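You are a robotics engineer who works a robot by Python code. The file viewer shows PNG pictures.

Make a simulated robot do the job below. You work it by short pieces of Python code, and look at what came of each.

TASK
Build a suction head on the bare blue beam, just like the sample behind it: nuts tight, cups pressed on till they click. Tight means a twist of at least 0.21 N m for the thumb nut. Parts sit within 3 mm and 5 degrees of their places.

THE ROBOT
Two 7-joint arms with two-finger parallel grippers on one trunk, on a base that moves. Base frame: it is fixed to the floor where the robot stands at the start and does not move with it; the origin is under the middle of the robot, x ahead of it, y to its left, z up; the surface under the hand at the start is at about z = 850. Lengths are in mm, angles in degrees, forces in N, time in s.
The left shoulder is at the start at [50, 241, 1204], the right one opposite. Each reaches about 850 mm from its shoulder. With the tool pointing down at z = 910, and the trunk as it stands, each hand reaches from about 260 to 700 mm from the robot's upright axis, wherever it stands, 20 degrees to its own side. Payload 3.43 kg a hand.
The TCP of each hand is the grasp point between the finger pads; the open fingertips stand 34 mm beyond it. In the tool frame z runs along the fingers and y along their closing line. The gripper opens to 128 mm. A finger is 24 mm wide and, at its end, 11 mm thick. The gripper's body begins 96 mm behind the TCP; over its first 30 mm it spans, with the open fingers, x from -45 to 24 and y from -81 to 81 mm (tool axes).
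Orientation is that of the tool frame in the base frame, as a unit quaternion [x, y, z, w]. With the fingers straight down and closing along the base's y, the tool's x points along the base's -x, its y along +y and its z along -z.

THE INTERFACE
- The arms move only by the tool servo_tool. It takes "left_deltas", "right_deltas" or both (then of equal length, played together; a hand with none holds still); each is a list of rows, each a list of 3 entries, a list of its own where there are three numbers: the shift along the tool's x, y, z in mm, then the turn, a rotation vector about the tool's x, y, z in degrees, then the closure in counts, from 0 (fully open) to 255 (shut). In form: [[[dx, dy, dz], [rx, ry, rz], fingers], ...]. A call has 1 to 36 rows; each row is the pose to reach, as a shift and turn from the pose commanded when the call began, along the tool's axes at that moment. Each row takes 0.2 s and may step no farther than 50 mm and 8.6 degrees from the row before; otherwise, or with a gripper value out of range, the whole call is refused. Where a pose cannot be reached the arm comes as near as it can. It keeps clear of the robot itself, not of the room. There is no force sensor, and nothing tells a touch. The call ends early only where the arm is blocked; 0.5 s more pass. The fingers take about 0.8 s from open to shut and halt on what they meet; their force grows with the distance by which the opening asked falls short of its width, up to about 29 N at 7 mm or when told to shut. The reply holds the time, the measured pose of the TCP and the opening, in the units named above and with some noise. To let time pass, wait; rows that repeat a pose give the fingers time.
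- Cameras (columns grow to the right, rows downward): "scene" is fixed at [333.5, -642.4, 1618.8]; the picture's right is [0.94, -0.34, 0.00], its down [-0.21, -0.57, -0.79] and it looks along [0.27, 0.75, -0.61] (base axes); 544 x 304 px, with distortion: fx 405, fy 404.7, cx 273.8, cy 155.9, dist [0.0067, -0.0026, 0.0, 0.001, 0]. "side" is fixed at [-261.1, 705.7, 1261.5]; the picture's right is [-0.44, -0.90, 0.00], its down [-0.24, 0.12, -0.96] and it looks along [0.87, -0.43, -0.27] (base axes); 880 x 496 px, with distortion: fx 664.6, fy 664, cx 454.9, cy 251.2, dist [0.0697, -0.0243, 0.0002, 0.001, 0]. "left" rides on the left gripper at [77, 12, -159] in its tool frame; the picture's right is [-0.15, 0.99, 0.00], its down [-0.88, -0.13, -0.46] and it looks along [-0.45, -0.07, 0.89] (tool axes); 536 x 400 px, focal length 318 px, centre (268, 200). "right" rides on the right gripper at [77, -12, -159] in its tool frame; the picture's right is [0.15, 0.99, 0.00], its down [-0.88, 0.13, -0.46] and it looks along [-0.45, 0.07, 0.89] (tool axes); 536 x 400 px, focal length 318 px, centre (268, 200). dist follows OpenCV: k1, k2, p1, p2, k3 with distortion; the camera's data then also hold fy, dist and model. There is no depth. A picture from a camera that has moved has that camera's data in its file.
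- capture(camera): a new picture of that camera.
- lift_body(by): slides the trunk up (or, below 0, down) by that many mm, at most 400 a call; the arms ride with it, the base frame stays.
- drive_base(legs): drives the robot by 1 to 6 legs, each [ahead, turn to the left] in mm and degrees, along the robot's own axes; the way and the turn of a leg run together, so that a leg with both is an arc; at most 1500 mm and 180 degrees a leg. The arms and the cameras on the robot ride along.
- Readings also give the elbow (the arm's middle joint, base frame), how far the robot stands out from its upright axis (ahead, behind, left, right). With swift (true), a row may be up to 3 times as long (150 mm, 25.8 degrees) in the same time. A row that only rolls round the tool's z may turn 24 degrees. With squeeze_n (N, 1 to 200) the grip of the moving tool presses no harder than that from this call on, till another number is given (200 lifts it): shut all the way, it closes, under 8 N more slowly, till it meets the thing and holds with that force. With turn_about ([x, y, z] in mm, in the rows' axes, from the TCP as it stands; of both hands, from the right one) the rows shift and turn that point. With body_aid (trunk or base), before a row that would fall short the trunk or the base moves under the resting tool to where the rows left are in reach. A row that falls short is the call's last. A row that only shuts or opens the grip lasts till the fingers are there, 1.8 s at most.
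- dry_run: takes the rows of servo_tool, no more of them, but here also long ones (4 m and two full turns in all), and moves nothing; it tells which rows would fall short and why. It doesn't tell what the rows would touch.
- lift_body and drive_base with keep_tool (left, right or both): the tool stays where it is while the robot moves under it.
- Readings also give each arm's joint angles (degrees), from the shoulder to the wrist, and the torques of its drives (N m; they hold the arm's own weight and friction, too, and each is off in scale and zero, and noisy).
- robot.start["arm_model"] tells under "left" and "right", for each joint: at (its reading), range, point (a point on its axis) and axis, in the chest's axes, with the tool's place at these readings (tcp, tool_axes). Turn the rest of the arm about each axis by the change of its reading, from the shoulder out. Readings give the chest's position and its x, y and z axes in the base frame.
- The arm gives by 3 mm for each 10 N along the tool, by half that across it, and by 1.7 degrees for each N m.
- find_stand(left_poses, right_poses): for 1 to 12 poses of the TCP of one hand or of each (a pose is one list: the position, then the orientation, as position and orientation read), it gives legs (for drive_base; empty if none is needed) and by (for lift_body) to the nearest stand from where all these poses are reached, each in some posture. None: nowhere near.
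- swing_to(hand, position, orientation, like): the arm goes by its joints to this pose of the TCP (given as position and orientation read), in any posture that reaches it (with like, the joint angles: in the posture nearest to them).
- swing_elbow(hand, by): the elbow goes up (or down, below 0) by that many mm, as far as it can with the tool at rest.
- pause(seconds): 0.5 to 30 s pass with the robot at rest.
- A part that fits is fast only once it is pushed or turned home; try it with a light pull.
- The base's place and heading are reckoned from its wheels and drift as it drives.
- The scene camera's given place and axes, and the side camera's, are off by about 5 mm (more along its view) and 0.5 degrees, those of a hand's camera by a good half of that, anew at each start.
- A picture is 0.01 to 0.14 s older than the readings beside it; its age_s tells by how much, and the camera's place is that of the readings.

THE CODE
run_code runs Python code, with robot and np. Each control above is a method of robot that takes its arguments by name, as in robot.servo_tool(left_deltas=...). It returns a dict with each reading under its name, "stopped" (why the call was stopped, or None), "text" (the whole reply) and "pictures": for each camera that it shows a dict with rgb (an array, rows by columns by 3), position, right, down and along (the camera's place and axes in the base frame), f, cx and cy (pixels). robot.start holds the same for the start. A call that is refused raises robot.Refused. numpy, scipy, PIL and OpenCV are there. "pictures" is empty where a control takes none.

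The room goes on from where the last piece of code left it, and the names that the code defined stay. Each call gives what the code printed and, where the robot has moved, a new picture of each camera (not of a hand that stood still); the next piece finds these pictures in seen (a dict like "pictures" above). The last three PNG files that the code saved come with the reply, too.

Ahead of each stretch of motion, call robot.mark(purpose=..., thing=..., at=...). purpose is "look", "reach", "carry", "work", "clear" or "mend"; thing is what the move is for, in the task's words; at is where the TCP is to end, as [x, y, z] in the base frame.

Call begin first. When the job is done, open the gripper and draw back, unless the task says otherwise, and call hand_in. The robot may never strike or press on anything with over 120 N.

Request:
begin()

```text
The code runs in /workdir/runs/start0.
time_s: 0.0
left_position: [257.8, 357.5, 1193.3]
left_orientation: [0.0, 1.0, 0.0, 0.0]
left_grip_width: 128.1
left_joint angles: [23.7, 123.6, 7.7, 122.7, 134.8, -98.4, 31.2]
left_joint torques: [2.76, 7.03, 4.51, -4.06, 0.05, -0.13, -0.08]
left_elbow: [-2.0, 499.1, 1370.6]
right_position: [370.1, 40.1, 1209.7]
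right_orientation: [-0.001, 1.0, -0.001, 0.0]
right_grip_width: 128.1
right_joint angles: [116.6, 3.4, -76.5, 80.9, 115.0, -107.6, 84.7]
right_joint torques: [8.55, 1.85, 3.41, -1.9, 0.12, -0.03, 0.08]
right_elbow: [330.6, -239.0, 1347.7]
trunk travel left (down, up): [-375.0, 26.0]
robot x, y, heading: [-0.1, -2.2, -0.0]
stands out: [415.0, 280.0, 572.0, 301.0]
chest position: [-0.2, -0.6, 1203.3]
chest axes: [[1.0, 0.0, 0.0], [0.0, 1.0, 0.0], [0.0, 0.0, 1.0]]
at 0 s; pictures: scene, right, left, side
```

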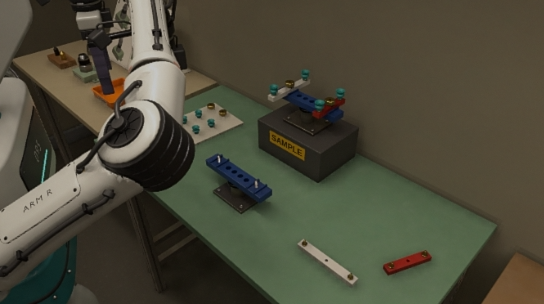

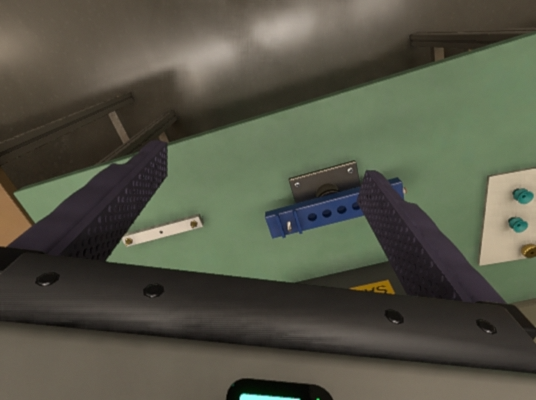

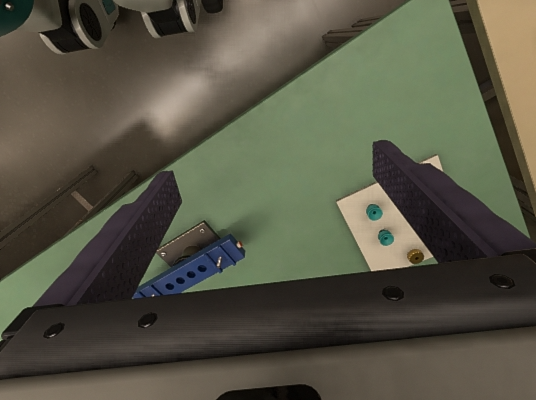

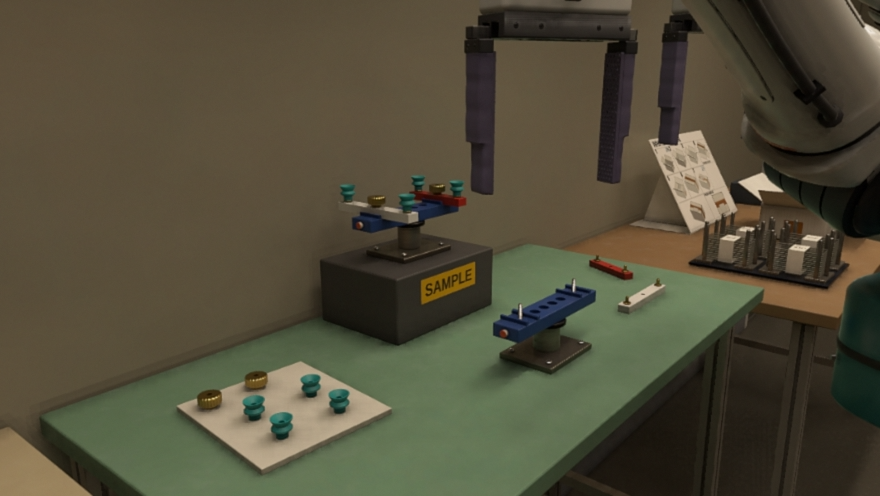

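```python
import numpy as np, cv2, os
from PIL import Image
print(robot.start.keys())
for k,v in robot.start.items():
    if k not in ('pictures','text'): print(k, v)
P=robot.start['pictures']
for k,p in P.items():
    print(k,{a:b for a,b in p.items() if a!='rgb'})
def crop(p,box,s,name):
    im=Image.fromarray(p['rgb'] if isinstance(p,dict) else p).crop(box)
    im=im.resize((im.width*s,im.height*s),Image.BICUBIC); im.save(name); return im
crop(P['side'],(310,155,510,300),6,'a.png')
crop(P['scene'],(240,55,380,190),7,'b.png')
crop(P['side'],(470,240,690,390),5,'c.png')
print(os.listdir('.'))
```

```text
dict_keys(['stopped', 'text', 'time_s', 'left_position', 'left_orientation', 'left_grip_width', 'left_joint angles', 'left_joint torques', 'left_elbow', 'right_position', 'right_orientation', 'right_grip_width', 'right_joint angles', 'right_joint torques', 'right_elbow', 'trunk travel left (down, up)', 'robot x, y, heading', 'stands out', 'chest position', 'chest axes', 'pictures', 'arm_model'])
stopped None
time_s 0.0
left_position [257.8, 357.5, 1193.3]
left_orientation [0.0, 1.0, 0.0, 0.0]
left_grip_width 128.1
left_joint angles [23.7, 123.6, 7.7, 122.7, 134.8, -98.4, 31.2]
left_joint torques [2.76, 7.03, 4.51, -4.06, 0.05, -0.13, -0.08]
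left_elbow [-2.0, 499.1, 1370.6]
right_position [370.1, 40.1, 1209.7]
right_orientation [-0.001, 1.0, -0.001, 0.0]
right_grip_width 128.1
right_joint angles [116.6, 3.4, -76.5, 80.9, 115.0, -107.6, 84.7]
right_joint torques [8.55, 1.85, 3.41, -1.9, 0.12, -0.03, 0.08]
right_elbow [330.6, -239.0, 1347.7]
trunk travel left (down, up) [-375.0, 26.0]
robot x, y, heading [-0.1, -2.2, -0.0]
stands out [415.0, 280.0, 572.0, 301.0]
chest position [-0.2, -0.6, 1203.3]
chest axes [[1.0, 0.0, 0.0], [0.0, 1.0, 0.0], [0.0, 0.0, 1.0]]
arm_model {'left': {'at': [23.66, 123.64, 7.7, 122.73, 134.81, -98.39, 31.21], 'range': [[-66.0, 170.0], [-23.0, 147.0], [-147.0, 147.0], [2.0, 144.0], [-164.0, 164.0], [-115.0, 115.0], [-172.0, 172.0]], 'point': [[50.0, 176.7, 0.0], [50.0, 241.1, 0.0], [29.3, 318.6, 47.2], [-1.7, 497.7, 167.3], [85.2, 461.7, 195.3], [257.8, 357.2, 225.1], [257.8, 357.2, 170.1]], 'axis': [[0.0, -1.0, 0.0], [0.916, 0.0, 0.4013], [0.2223, -0.8325, -0.5074], [0.4538, 0.549, -0.7019], [-0.8461, 0.5126, -0.1461], [-0.5182, -0.8553, 0.0], [-0.0001, 0.0001, 1.0]], 'slides': [False, False, False, False, False, False, False], 'tcp': [257.8, 357.1, -10.9], 'tool_axes': [[-1.0, -0.0001, -0.0001], [-0.0001, 1.0, -0.0001], [0.0001, -0.0001, -1.0]]}, 'right': {'at': [116.56, 3.44, -76.47, 80.92, 115.05, -107.6, 84.65], 'range': [[-66.0, 170.0], [-23.0, 147.0], [-147.0, 147.0], [2.0, 144.0], [-164.0, 164.0], [-115.0, 115.0], [-172.0, 172.0]], 'point': [[50.0, -176.8, 0.0], [50.0, -241.2, 0.0], [133.0, -246.7, 41.5], [325.7, -240.3, 143.1], [352.1, -153.5, 180.2], [370.3, 40.1, 242.0], [370.3, 40.1, 187.0]], 'axis': [[0.0, -1.0, 0.0], [0.4471, 0.0, -0.8945], [0.8929, -0.06, 0.4463], [-0.4473, -0.2335, 0.8634], [0.0891, 0.9489, 0.3028], [0.9956, -0.0936, 0.0001], [0.0001, 0.0003, -1.0]],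 'slides': [False, False, False, False, False, False, False], 'tcp': [370.3, 40.2, 6.0], 'tool_axes': [[-1.0, 0.0004, -0.0001], [0.0004, 1.0, 0.0003], [0.0001, 0.0003, -1.0]]}}
scene {'position': array([ 333.5, -642.4, 1618.8]), 'right': array([ 0.9389, -0.3441,  0.    ]), 'down': array([-0.2088, -0.5699, -0.7947]), 'along': array([ 0.2734,  0.7462, -0.607 ]), 'f': 405.0, 'cx': 273.8, 'cy': 155.9, 'fy': 404.7, 'dist': array([ 0.0067, -0.0026,  0.    ,  0.001 ,  0.    ]), 'model': 'radial', 'age_s': 0.062}
right {'position': array([ 292.9,   28.6, 1367.6]), 'right': array([-1.445e-01,  9.895e-01,  2.000e-04]), 'down': array([0.8809, 0.1284, 0.4555]), 'along': array([ 0.4507,  0.066 , -0.8902]), 'f': 317.9, 'cx': 268.0, 'cy': 200.0, 'age_s': 0.034}
left {'position': array([ 181.2,  367.2, 1351.4]), 'right': array([0.1449, 0.9894, 0.    ]), 'down': array([ 0.8809, -0.1291,  0.4553]), 'along': array([ 0.4505, -0.066 , -0.8904]), 'f': 317.9, 'cx': 268.0, 'cy': 200.0, 'age_s': 0.052}
side {'position': array([-261.1,  705.7, 1261.5]), 'right': array([-0.4413, -0.8973,  0.    ]), 'down': array([-0.2383,  0.1172, -0.9641]), 'along': array([ 0.8651, -0.4255, -0.2656]), 'f': 664.6, 'cx': 454.9, 'cy': 251.2, 'fy': 664.0, 'dist': array([ 0.0697, -0.0243,  0.0002,  0.001 ,  0.    ]), 'model': 'radial', 'age_s': 0.089}
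['now.json', '.link', '.new', 'a.png', '.mark', 'c.png', '.shown', 'printed.txt', 'pics', 'b.png']
at 0 s; pictures: a.png, b.png, c.png
```

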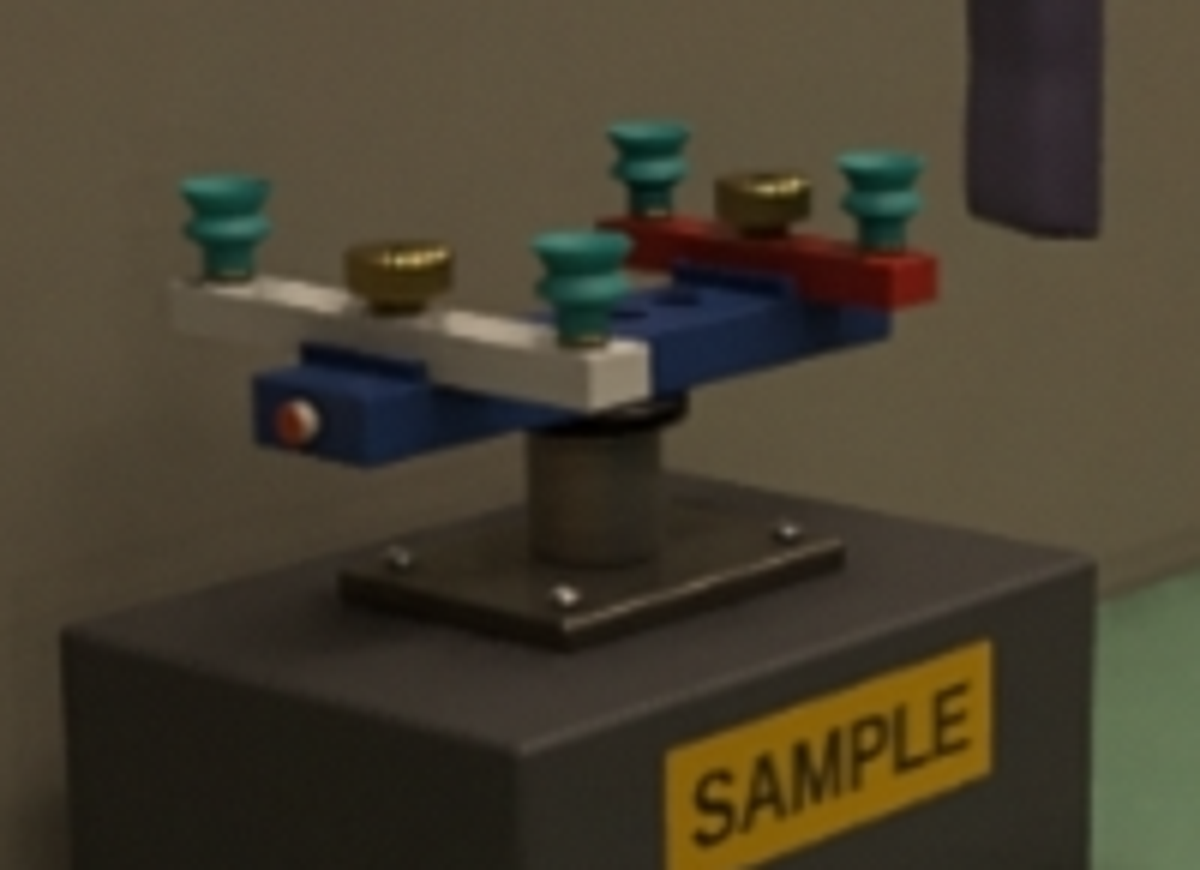

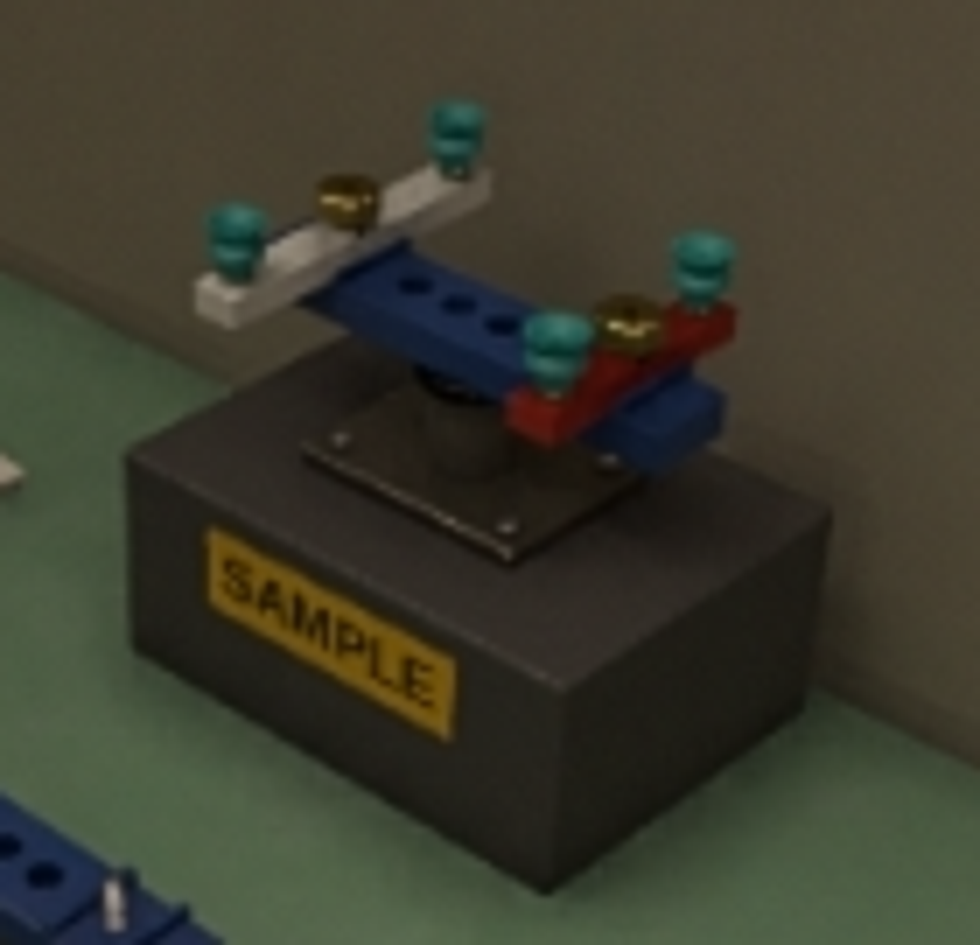

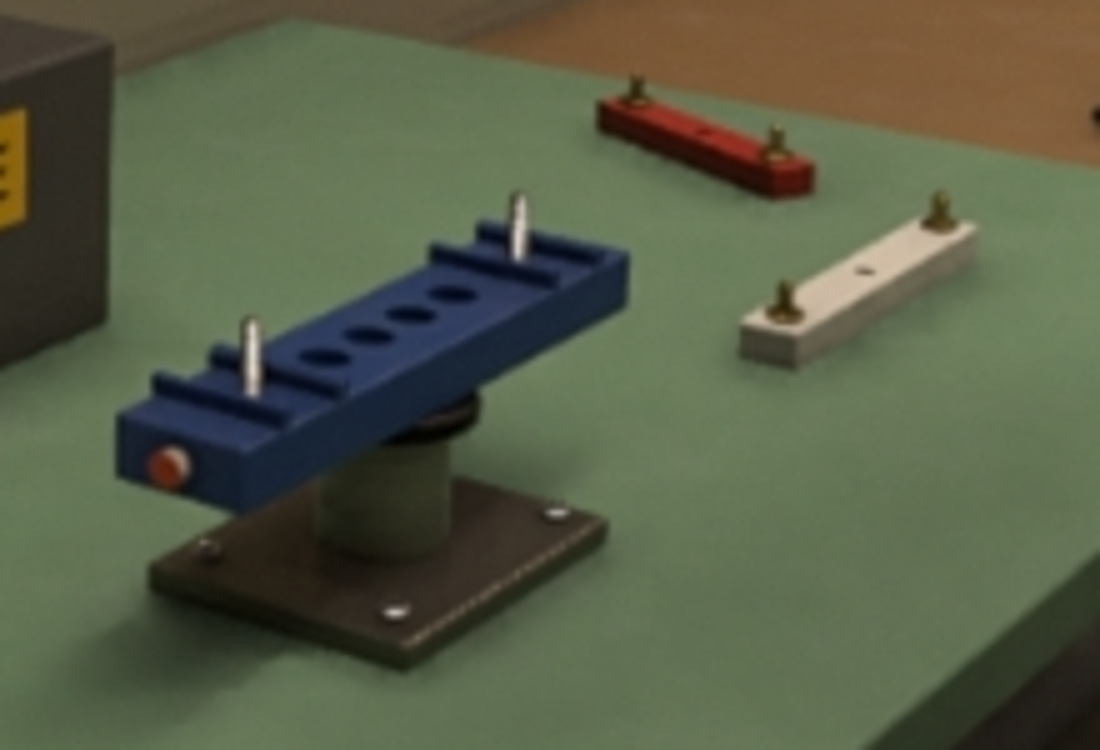

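```python
from scipy.spatial.transform import Rotation as Rot
from scipy.optimize import least_squares
np.set_printoptions(precision=2,suppress=True,linewidth=160)
def avg(cam,n=8):
    ims=[];ps=[]
    for i in range(n):
        r=robot.capture(camera=cam); p=r['pictures'][cam]; ims.append(p['rgb'].astype(np.float32)); ps.append(p)
    q=dict(ps[-1]); q['rgb']=np.clip(np.mean(ims,0)+0.5,0,255).astype(np.uint8); q['flt']=np.mean(ims,0)
    for k in ('position','right','down','along'): q[k]=np.mean([x[k] for x in ps],0)
    q['reading']={k:v for k,v in r.items() if k not in('pictures','text')}
    return q
S0={c:avg(c,8) for c in ('scene','side','left','right')}
print(S0['right']['reading'])
def crop(p,box,s,name,gamma=1.0,grid=True):
    a=p['rgb'] if isinstance(p,dict) else p
    x0,y0,x1,y1=[int(round(b)) for b in box]
    x0=max(x0,0);y0=max(y0,0);x1=min(x1,a.shape[1]);y1=min(y1,a.shape[0])
    a=a[y0:y1,x0:x1].astype(np.float32)
    a=cv2.resize(a,None,fx=s,fy=s,interpolation=cv2.INTER_CUBIC)
    a=(np.clip(a/255,0,1)**gamma*255).astype(np.uint8).copy()
    if grid:
        st=10 if s>=5 else 20 if s>=3 else 50
        for x in range((x0//st+1)*st,x1,st):
            X=int((x-x0+0.5)*s); cv2.line(a,(X,0),(X,8),(255,255,0),1); cv2.putText(a,str(x),(X-12,20),cv2.FONT_HERSHEY_SIMPLEX,0.38,(255,255,0),1)
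        for y in range((y0//st+1)*st,y1,st):
            Y=int((y-y0+0.5)*s); cv2.line(a,(0,Y),(8,Y),(255,255,0),1); cv2.putText(a,str(y),(10,Y+4),cv2.FONT_HERSHEY_SIMPLEX,0.38,(255,255,0),1)
    if name: Image.fromarray(a).save(name)
    return a
crop(S0['side'],(165,350,405,480),5,'a.png',0.8)
crop(S0['scene'],(170,90,290,220),8,'b.png',0.7)
crop(S0['scene'],(285,225,445,295),8,'c.png',0.7)
```

```text
{'stopped': None, 'taken': ''}
at 0 s; pictures: a.png, b.png, c.png
```

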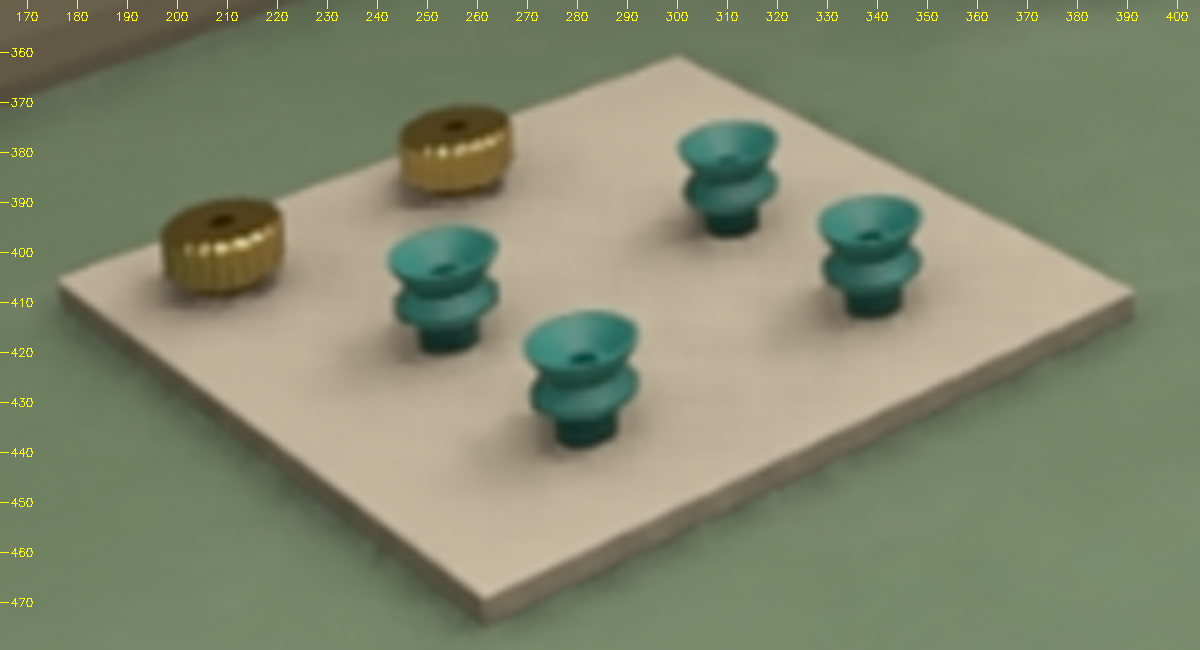

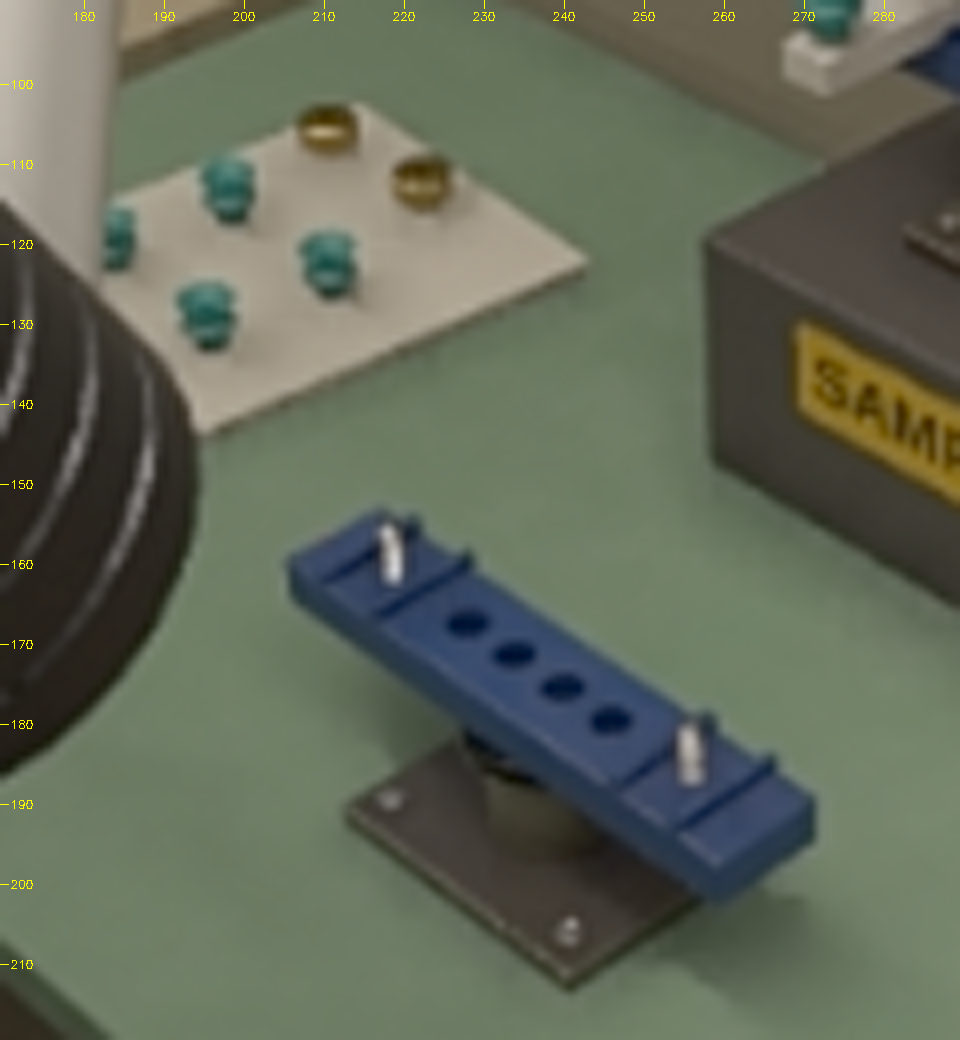

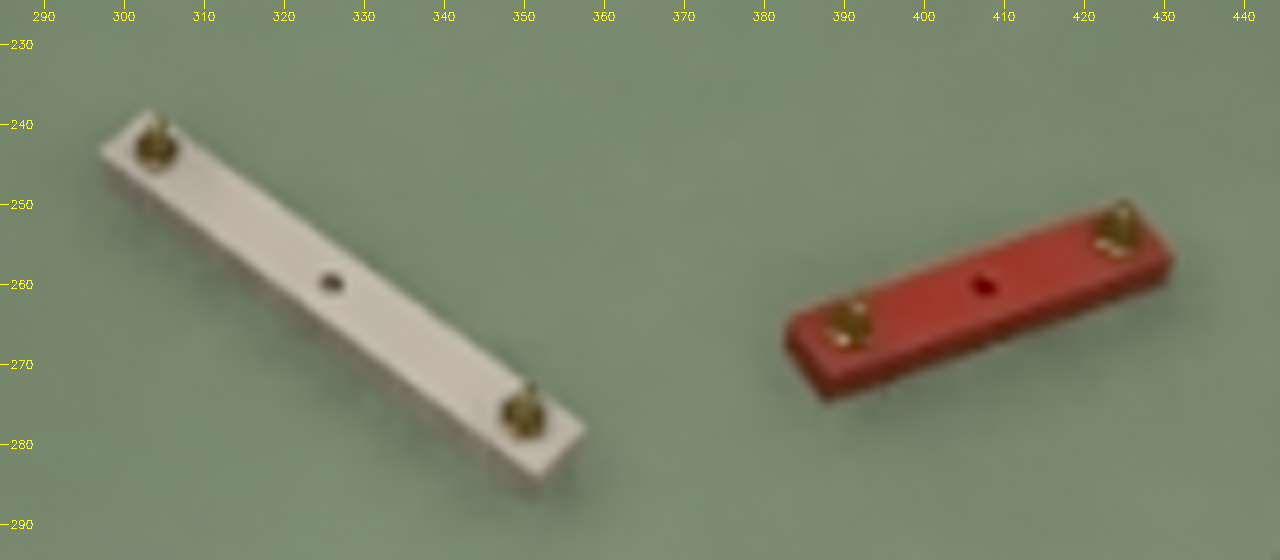

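```python
crop(S0['right'],(255,150,415,250),8,'a.png',0.8)
crop(S0['left'],(125,205,255,310),8,'b.png',0.8)
crop(S0['side'],(485,268,605,380),9,'c.png',0.8)
```

```text
at 0 s; pictures: a.png, b.png, c.png
```

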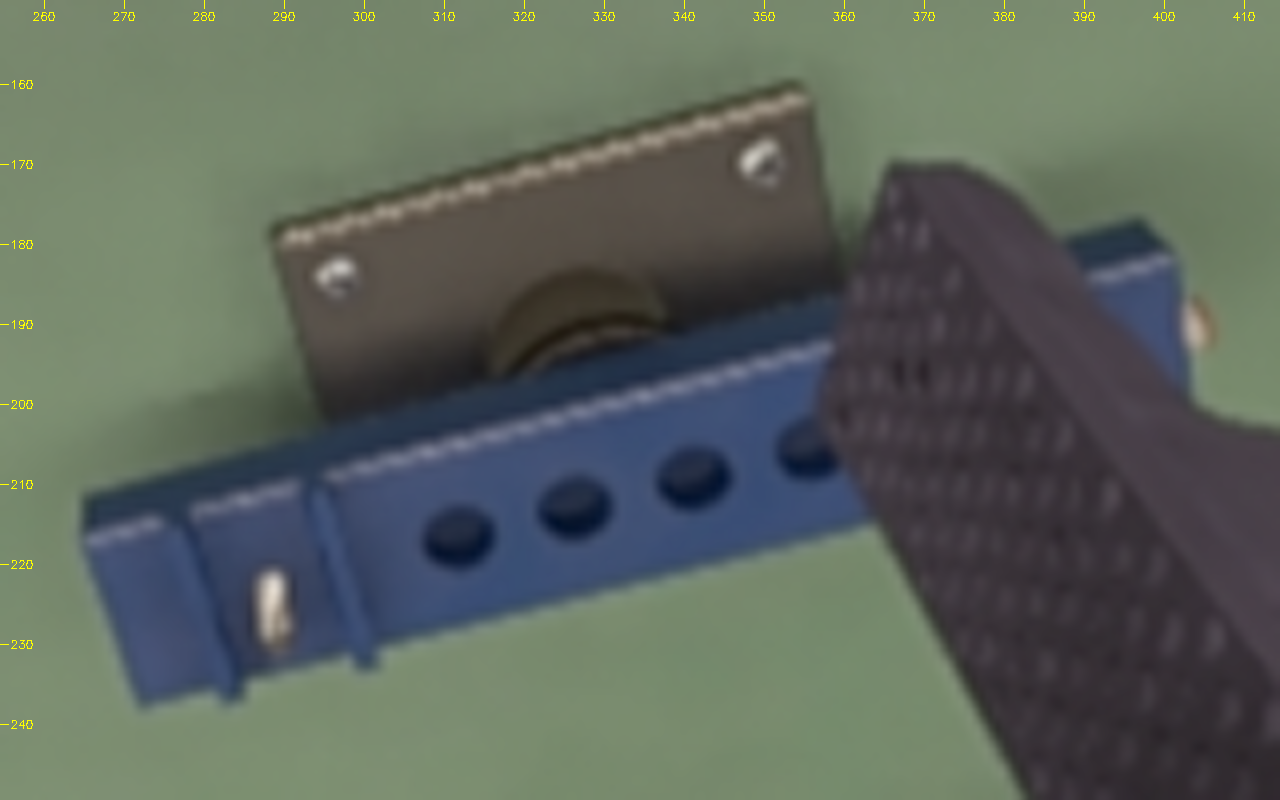

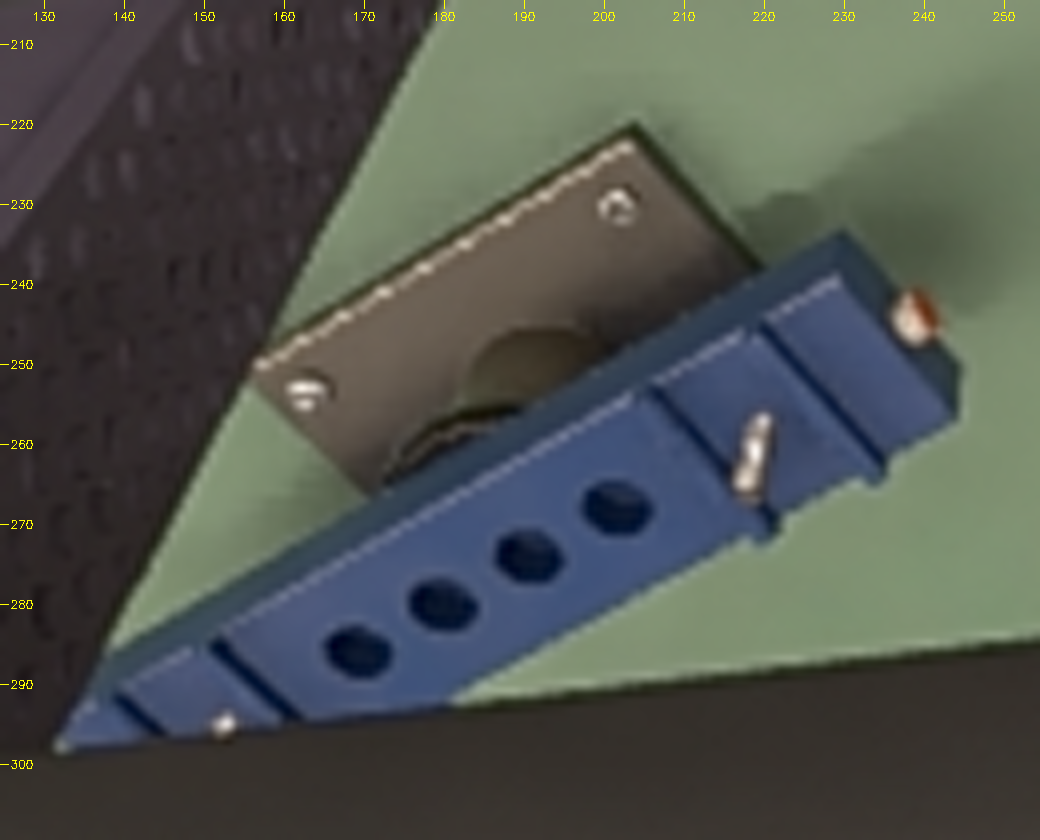

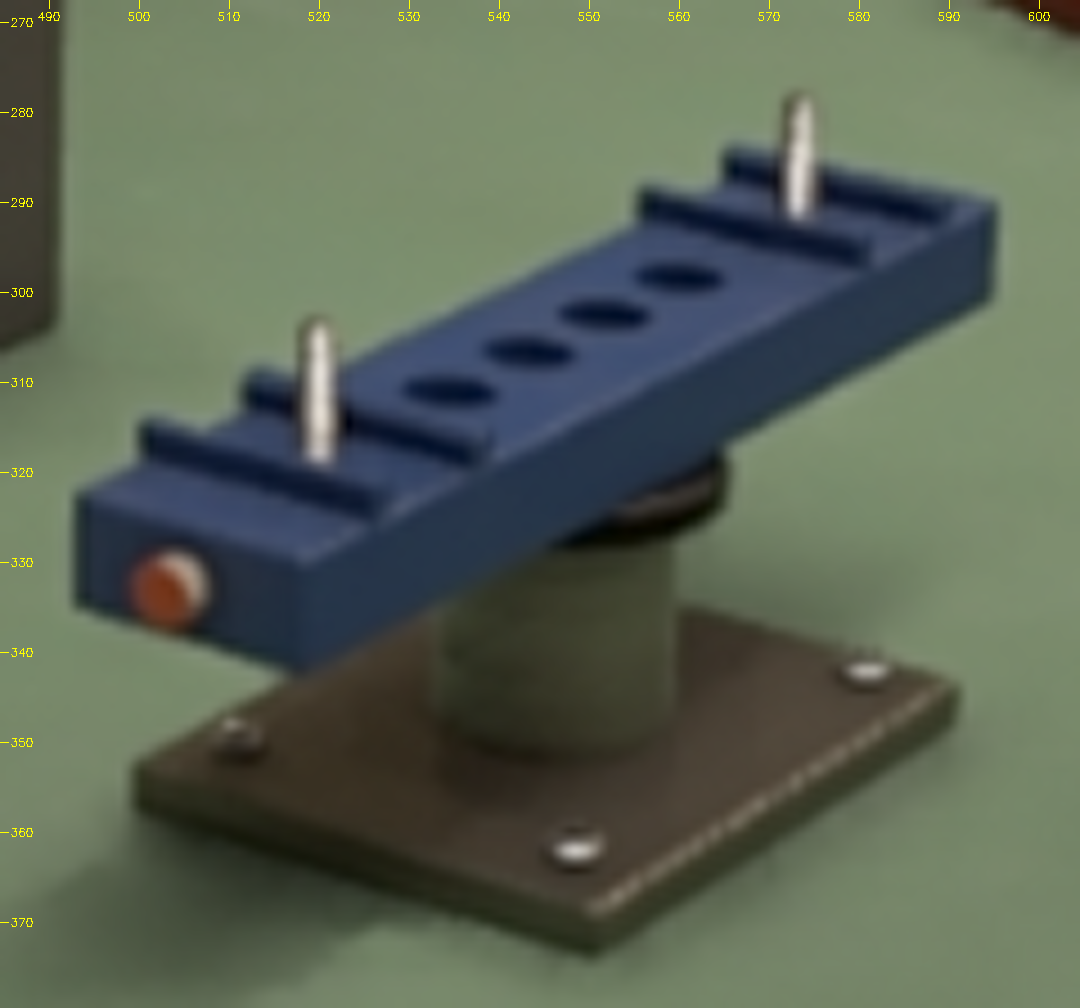

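```python
crop(S0['right'],(466,160,536,275),8,'a.png',0.8)
crop(S0['left'],(325,145,455,280),7,'b.png',0.8)
a=crop(S0['side'],(580,245,680,320),10,None,0.8); b=crop(S0['right'],(110,205,210,255),10,None,0.8)
Image.fromarray(np.vstack([a,b])).save('c.png')
```

```text
at 0 s; pictures: a.png, b.png, c.png
```

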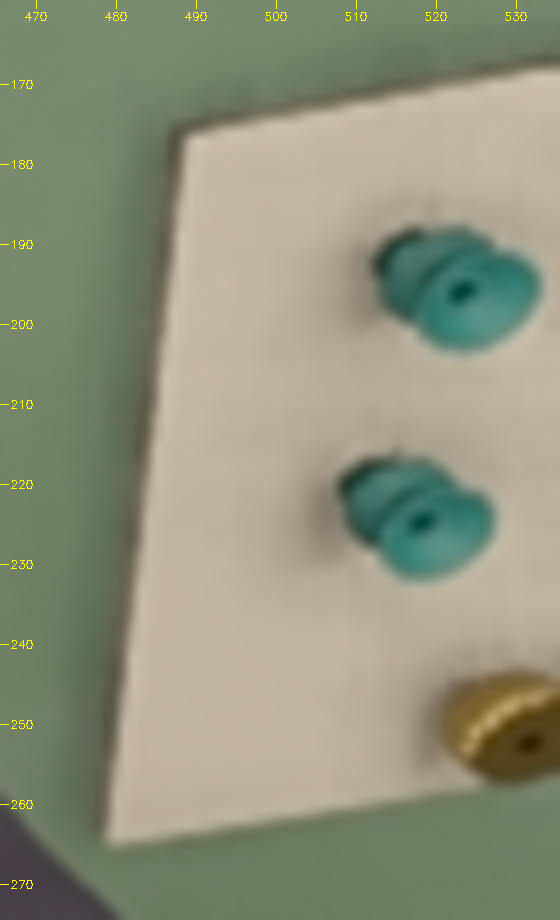

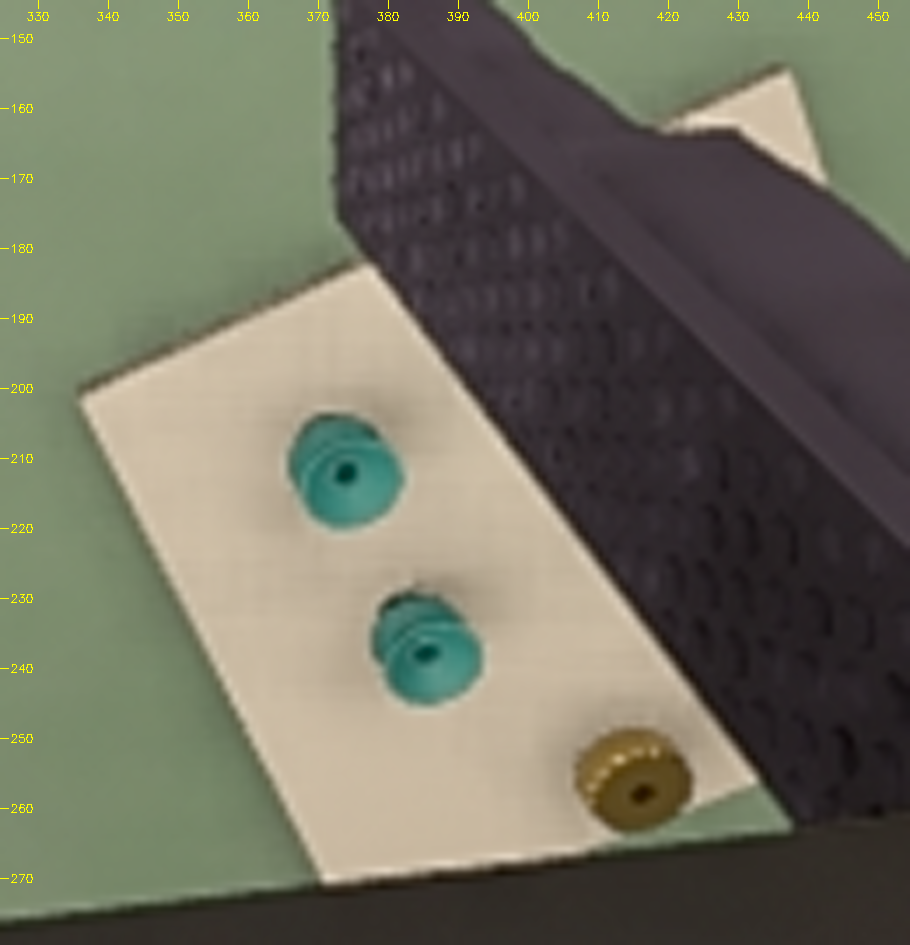

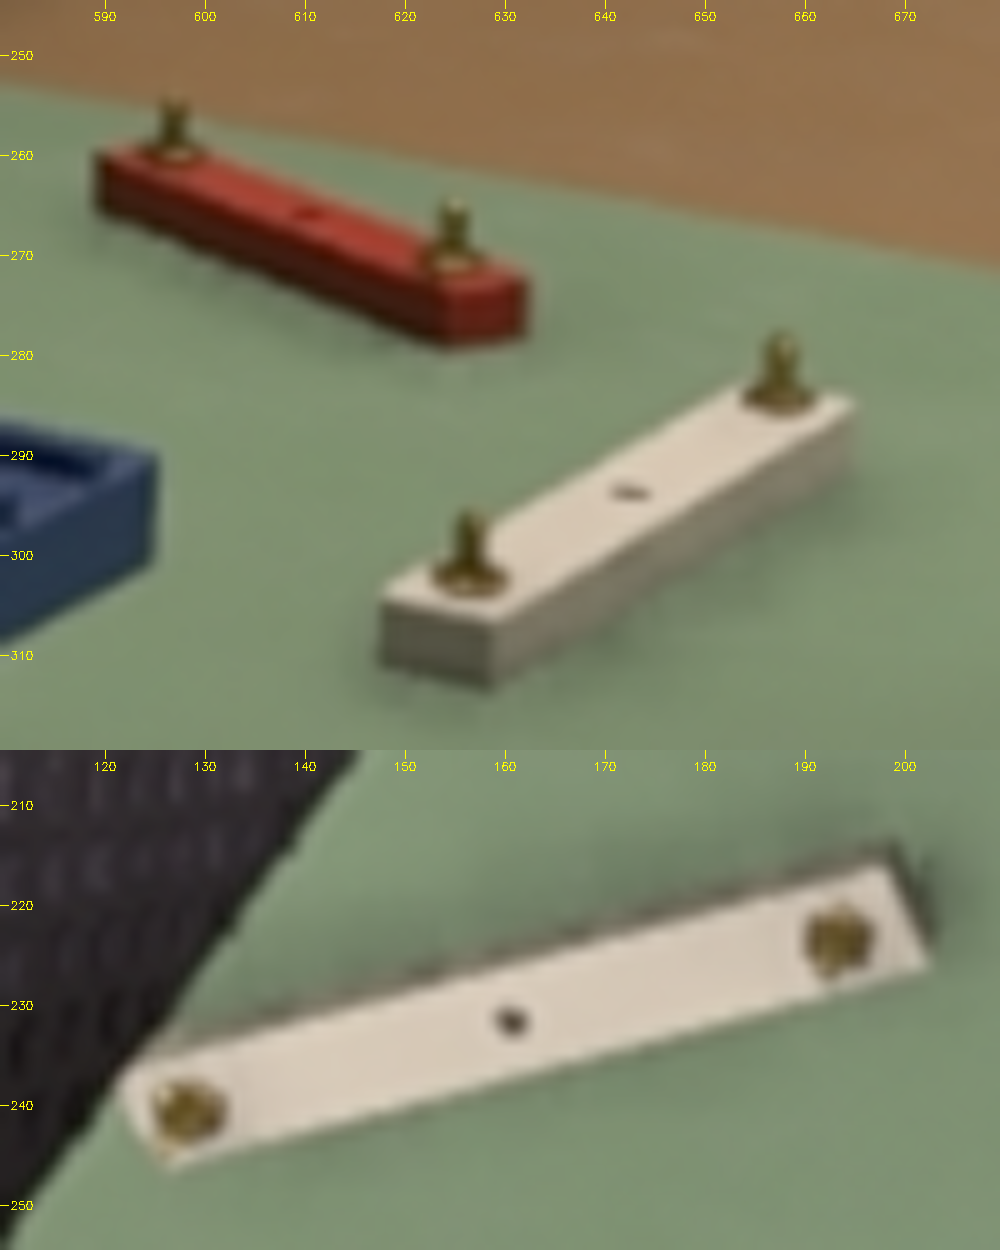

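```python
def cpx(x0,y0,s):
    return lambda X,Y:(X/s+x0-0.5, Y/s+y0-0.5)
def camR(p): 
    R=np.stack([p['right'],p['down'],p['along']],1); U,_,Vt=np.linalg.svd(R); return U@Vt
CORR={c:np.zeros(6) for c in ('scene','side','left','right')}
def campose(p,name,corr=None):
    c=CORR[name] if corr is None else corr
    R=camR(p); return np.array(p['position'])+R@c[:3], R@Rot.from_rotvec(np.radians(c[3:6])).as_matrix()
def proj(p,name,X,corr=None):
    t,R=campose(p,name,corr); q=(np.atleast_2d(X)-t)@R
    x=q[:,0]/q[:,2]; y=q[:,1]/q[:,2]
    if 'dist' in p:
        k1,k2,p1,p2,k3=p['dist']; r2=x*x+y*y; d=1+k1*r2+k2*r2**2+k3*r2**3
        x,y=x*d+2*p1*x*y+p2*(r2+2*x*x), y*d+p1*(r2+2*y*y)+2*p2*x*y
    o=np.stack([p['f']*x+p['cx'],p.get('fy',p['f'])*y+p['cy']],1)
    return o[0] if np.ndim(X)==1 else o
def ray(p,name,uv):
    t,R=campose(p,name)
    K=np.array([[p['f'],0,p['cx']],[0,p.get('fy',p['f']),p['cy']],[0,0,1]])
    n=cv2.undistortPoints(np.array([[uv]],float),K,np.array(p.get('dist',np.zeros(5)),float))[0,0]
    d=R@np.array([n[0],n[1],1]); return t,d/np.linalg.norm(d)
def onz(p,name,uv,z):
    t,d=ray(p,name,uv); return t+d*(z-t[2])/d[2]
def tri(lst):
    A=np.zeros((3,3));b=np.zeros(3)
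    for p,name,uv in lst:
        t,d=ray(p,name,uv); M=np.eye(3)-np.outer(d,d); A+=M;b+=M@t
    return np.linalg.solve(A,b)
OBS=[]  # (pic, camname, point, uv, sigma)
def add(p,name,f,d,sig=0.4):
    for k,v in d.items(): OBS.append((p,name,k,np.array(f(*v)),sig))
add(S0['side'],'side',cpx(485,268,9),dict(h1=(450,392),h2=(530,352),h3=(604,314),h4=(679,277),sLt=(319,318),sLb=(319,460),sRt=(800,92),sRb=(798,217),bLF=(77,495),bLN=(303,558),bRN=(996,205),scLN=(576,846),scRN=(867,667)))
add(S0['scene'],'scene',cpx(170,90,8),dict(h1=(467,623),h2=(514,654),h3=(562,687),h4=(611,720),sLt=(389,524),sLb=(392,579),sRt=(689,726),sRb=(693,779),bLN=(288,563),bLF=(379,509),bRN=(718,864),bRF=(815,801),scLN=(390,798),scRN=(569,931),tLF=(360,101),tRF=(588,259),tRN=(205,434),n1=(327,117),n2=(422,170)))
add(S0['right'],'right',cpx(255,150,8),dict(h4=(459,537),h3=(575,508),h2=(694,478),sRb=(272,583),sRt=(277,645),scRN=(337,276),scLN=(761,162),bRN=(85,541),bRF=(140,708),bLN=(1172,258)))
add(S0['left'],'left',cpx(125,205,8),dict(h1=(617,507),h2=(529,556),h3=(443,604),h4=(358,651),sLb=(763,423),sLt=(745,495),scLN=(617,206),scRN=(306,393),bLN=(840,279),bLF=(958,416)))
add(S0['side'],'side',cpx(165,350,5),dict(tLF=(58,281),tRF=(679,55),tRN=(1134,292),tLN=(485,598),n1=(222,221),n2=(455,126),c1=(870,236),c2=(728,161),c3=(583,358),c4=(444,269)))
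add(S0['right'],'right',cpx(466,160,8),dict(tRN=(184,133),tRF=(106,845),c1=(462,291),c2=(422,521),n2=(528,742)))
add(S0['left'],'left',cpx(325,145,7),dict(tRN=(80,400),tLN=(789,70),c1=(346,473),c2=(427,653),n2=(643,793)))
add(S0['side'],'side',cpx(580,245,10),dict(wh=(629,492),wLF=(381,597),wLN=(497,619),wRN=(855,402),rh=(307,213),wpL=(470,513),wpR=(781,333),rpN=(454,202),rpF=(174,102)))
add(S0['scene'],'scene',cpx(285,225,8),dict(wh=(331,283),wLN=(98,151),wLF=(150,109),wRF=(587,428),wRN=(540,476),rh=(984,287),wpL=(162,120),wpR=(531,385),rpN=(858,303),rpF=(1124,206)))
add(S0['right'],'right',cpx(110,205,10),dict(wh=(511,271),wLN=(886,116),wLF=(929,216),wRF=(166,418)))
PT={}
def BA(verbose=True,extra=None):
    from collections import Counter
    cnt=Counter(o[2] for o in OBS); names=[k for k in cnt if cnt[k]>=2]
    for k in names:
        if k not in PT: PT[k]=tri([(o[0],o[1],o[3]) for o in OBS if o[2]==k])
    cams=list(CORR); ob=[o for o in OBS if o[2] in names]
    x0=np.concatenate([CORR[c] for c in cams]+[PT[k] for k in names])
    sg={'scene':[4,4,7,.4,.4,.4],'side':[4,4,7,.4,.4,.4],'left':[2,2,3,.25,.25,.25],'right':[2,2,3,.25,.25,.25]}
    groups={}
    for o in ob: groups.setdefault(id(o[0]),[]).append(o)
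    def res(x):
        C={c:x[6*i:6*i+6] for i,c in enumerate(cams)}; Q=dict(zip(names,x[24:].reshape(-1,3)))
        r=[]
        for g in groups.values():
            r.append(((proj(g[0][0],g[0][1],np.array([Q[o[2]] for o in g]),C[g[0][1]])-np.array([o[3] for o in g]))/np.array([o[4] for o in g])[:,None]).ravel())
        r+=[C[c]/sg[c] for c in cams]
        if extra: r.append(np.array(extra(Q,C),float))
        return np.concatenate(r)
    s=least_squares(res,x0,loss='soft_l1',f_scale=1.5)
    for i,c in enumerate(cams): CORR[c]=s.x[6*i:6*i+6]
    for k,v in zip(names,s.x[24:].reshape(-1,3)): PT[k]=v
    if verbose:
        print(CORR)
        for k in names: print(k,PT[k],[ (o[1][:2],round(float(np.linalg.norm(proj(o[0],o[1],PT[k])-o[3])),1)) for o in ob if o[2]==k])
BA()
```

```text
{'scene': array([ 2.06,  0.28, -2.14, -0.16, -0.2 ,  0.31]), 'side': array([-1.2 ,  1.09,  2.32,  0.18, -0.23, -0.14]), 'left': array([-1.21, -0.37,  0.35,  0.04, -0.  ,  0.12]), 'right': array([ 1.32,  0.23, -1.21, -0.11,  0.04,  0.08])}
h1 [508.32 204.02 922.69] [('si', 0.1), ('sc', 0.1), ('le', 0.1)]
h2 [518.75 182.02 922.67] [('si', 0.1), ('sc', 0.2), ('ri', 0.1), ('le', 0.1)]
h3 [529.19 160.2  922.44] [('si', 0.1), ('sc', 0.2), ('ri', 0.1), ('le', 0.1)]
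h4 [539.2  138.31 922.57] [('si', 0.1), ('sc', 0.2), ('ri', 0.0), ('le', 0.1)]
sLt [491.93 238.88 945.65] [('si', 0.2), ('sc', 0.2), ('le', 0.2)]
sLb [491.28 239.   922.44] [('si', 0.1), ('sc', 0.4), ('le', 0.2)]
sRt [555.81 102.47 945.56] [('si', 0.3), ('sc', 0.3), ('ri', 0.2)]
sRb [555.4  102.38 922.85] [('si', 0.1), ('sc', 0.2), ('ri', 0.2)]
bLF [496.13 279.5  921.83] [('si', 0.1), ('sc', 0.1), ('le', 0.1)]
bLN [459.26 261.47 921.51] [('si', 0.2), ('sc', 0.3), ('ri', 0.1), ('le', 0.4)]
bRN [551.36  63.21 921.05] [('si', 0.2), ('sc', 0.1), ('ri', 0.3)]
scLN [474.38 199.73 856.55] [('si', 0.1), ('sc', 0.2), ('ri', 0.1), ('le', 0.1)]
scRN [514.23 114.05 856.66] [('si', 0.2), ('sc', 0.3), ('ri', 0.1), ('le', 0.2)]
bRF [590.16  80.51 921.01] [('sc', 0.3), ('ri', 0.2)]
tLF [579.65 685.86 851.38] [('sc', 0.3), ('si', 0.1)]
tRF [641.57 516.66 852.37] [('sc', 0.1), ('si', 0.1), ('ri', 0.0)]
tRN [453.95 447.32 851.29] [('sc', 1.3), ('si', 0.1), ('ri', 0.4), ('le', 0.1)]
n1 [557.3  648.49 869.26] [('sc', 0.1), ('si', 0.0)]
n2 [585.94 587.77 869.28] [('sc', 0.1), ('si', 0.1), ('ri', 0.1), ('le', 0.2)]
tLN [390.68 616.26 851.92] [('si', 0.1), ('le', 0.1)]
c1 [473.46 508.25 871.42] [('si', 0.1), ('ri', 0.0), ('le', 0.2)]
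c2 [530.18 529.22 871.09] [('si', 0.0), ('ri', 0.1), ('le', 0.1)]
wh [ 649.05 -124.3   857.23] [('si', 0.2), ('sc', 0.1), ('ri', 0.2)]
wLF [625.31 -46.52 856.74] [('si', 0.3), ('sc', 0.3), ('ri', 0.1)]
wLN [604.53 -55.51 857.41] [('si', 0.2), ('sc', 0.2), ('ri', 0.2)]
wRN [ 674.52 -201.97  856.38] [('si', 0.2), ('sc', 0.2)]
rh [ 825.04 -190.35  856.13] [('si', 0.0), ('sc', 0.0)]
wpL [621.88 -62.69 871.09] [('si', 0.1), ('sc', 0.2)]
wpR [ 678.62 -185.11  872.01] [('si', 0.2), ('sc', 0.2)]
rpN [ 779.78 -190.99  870.34] [('si', 0.1), ('sc', 0.2)]
rpF [ 870.27 -188.83  870.08] [('si', 0.2), ('sc', 0.3)]
wRF [ 694.42 -192.4   855.13] [('sc', 0.0), ('ri', 0.0)]
at 0 s; pictures: none, as the robot has not moved
```

```python
crop(S0['side'],(330,168,480,240),8,'a.png',0.7)
crop(S0['scene'],(260,62,355,130),12,'b.png',0.7)
crop(S0['side'],(440,200,880,496),3,'c.png',0.6)
ang=np.degrees(np.arctan2(*(PT['sLb']-PT['sRb'])[[1,0]]))-90
print(ang)
def uvw(X,a=None):
    a=np.radians(ang if a is None else a); X=np.array(X,float)
    return np.array([X[0]*np.cos(a)+X[1]*np.sin(a),-X[0]*np.sin(a)+X[1]*np.cos(a),X[2]])
for k in PT: print(k,uvw(PT[k]))
for uv in [(17,191),(180,137),(400,70),(530,33)]: print('edge R',uvw(onz(S0['right'],'right',uv,846)))
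for uv in [(763,290),(528,244),(41,416)]: print('corner side',uvw(onz(S0['side'],'side',uv,846)))
```

```text
25.143645145309208
h1 [546.84 -31.29 922.69]
h2 [546.93 -55.63 922.67]
h3 [547.12 -79.83 922.44]
h4 [ 546.87 -103.89  922.57]
sLt [546.82   7.23 945.65]
sLb [546.28   7.61 922.44]
sRt [ 546.68 -143.39  945.56]
sRb [ 546.28 -143.3   922.85]
bLF [567.87  42.21 921.83]
bLN [526.84  41.56 921.51]
bRN [ 525.97 -177.05  921.05]
scLN [514.3  -20.76 856.55]
scRN [ 513.96 -115.25  856.66]
bRF [ 568.45 -177.87  921.01]
tLF [816.15 374.59 851.38]
tRF [800.3  195.11 852.37]
tRN [600.99 212.06 851.29]
n1 [780.02 350.25 869.26]
n2 [780.16 283.12 869.28]
tLN [615.5  391.87 851.92]
c1 [644.55 258.92 871.42]
c2 [704.8  253.81 871.09]
wh [ 534.74 -388.3   857.23]
wLF [ 546.29 -307.8   856.74]
wLN [ 523.66 -307.11  857.41]
wRN [ 524.79 -469.43  856.38]
rh [ 665.98 -522.87  856.13]
wpL [ 536.32 -320.98  871.09]
wpR [ 535.67 -455.91  872.01]
rpN [ 624.74 -504.21  870.34]
rpF [ 707.58 -540.7   870.08]
wRF [ 546.87 -469.22  855.13]
edge R [ 384.05 -606.22  846.  ]
edge R [ 378.06 -281.21  846.  ]
edge R [379.72  83.44 846.  ]
edge R [384.12 270.29 846.  ]
corner side [ 380.03 -588.88  846.  ]
corner side [ 923.74 -601.66  846.  ]
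corner side [930.77 483.11 846.  ]
at 0 s; pictures: a.png, b.png, c.png
```

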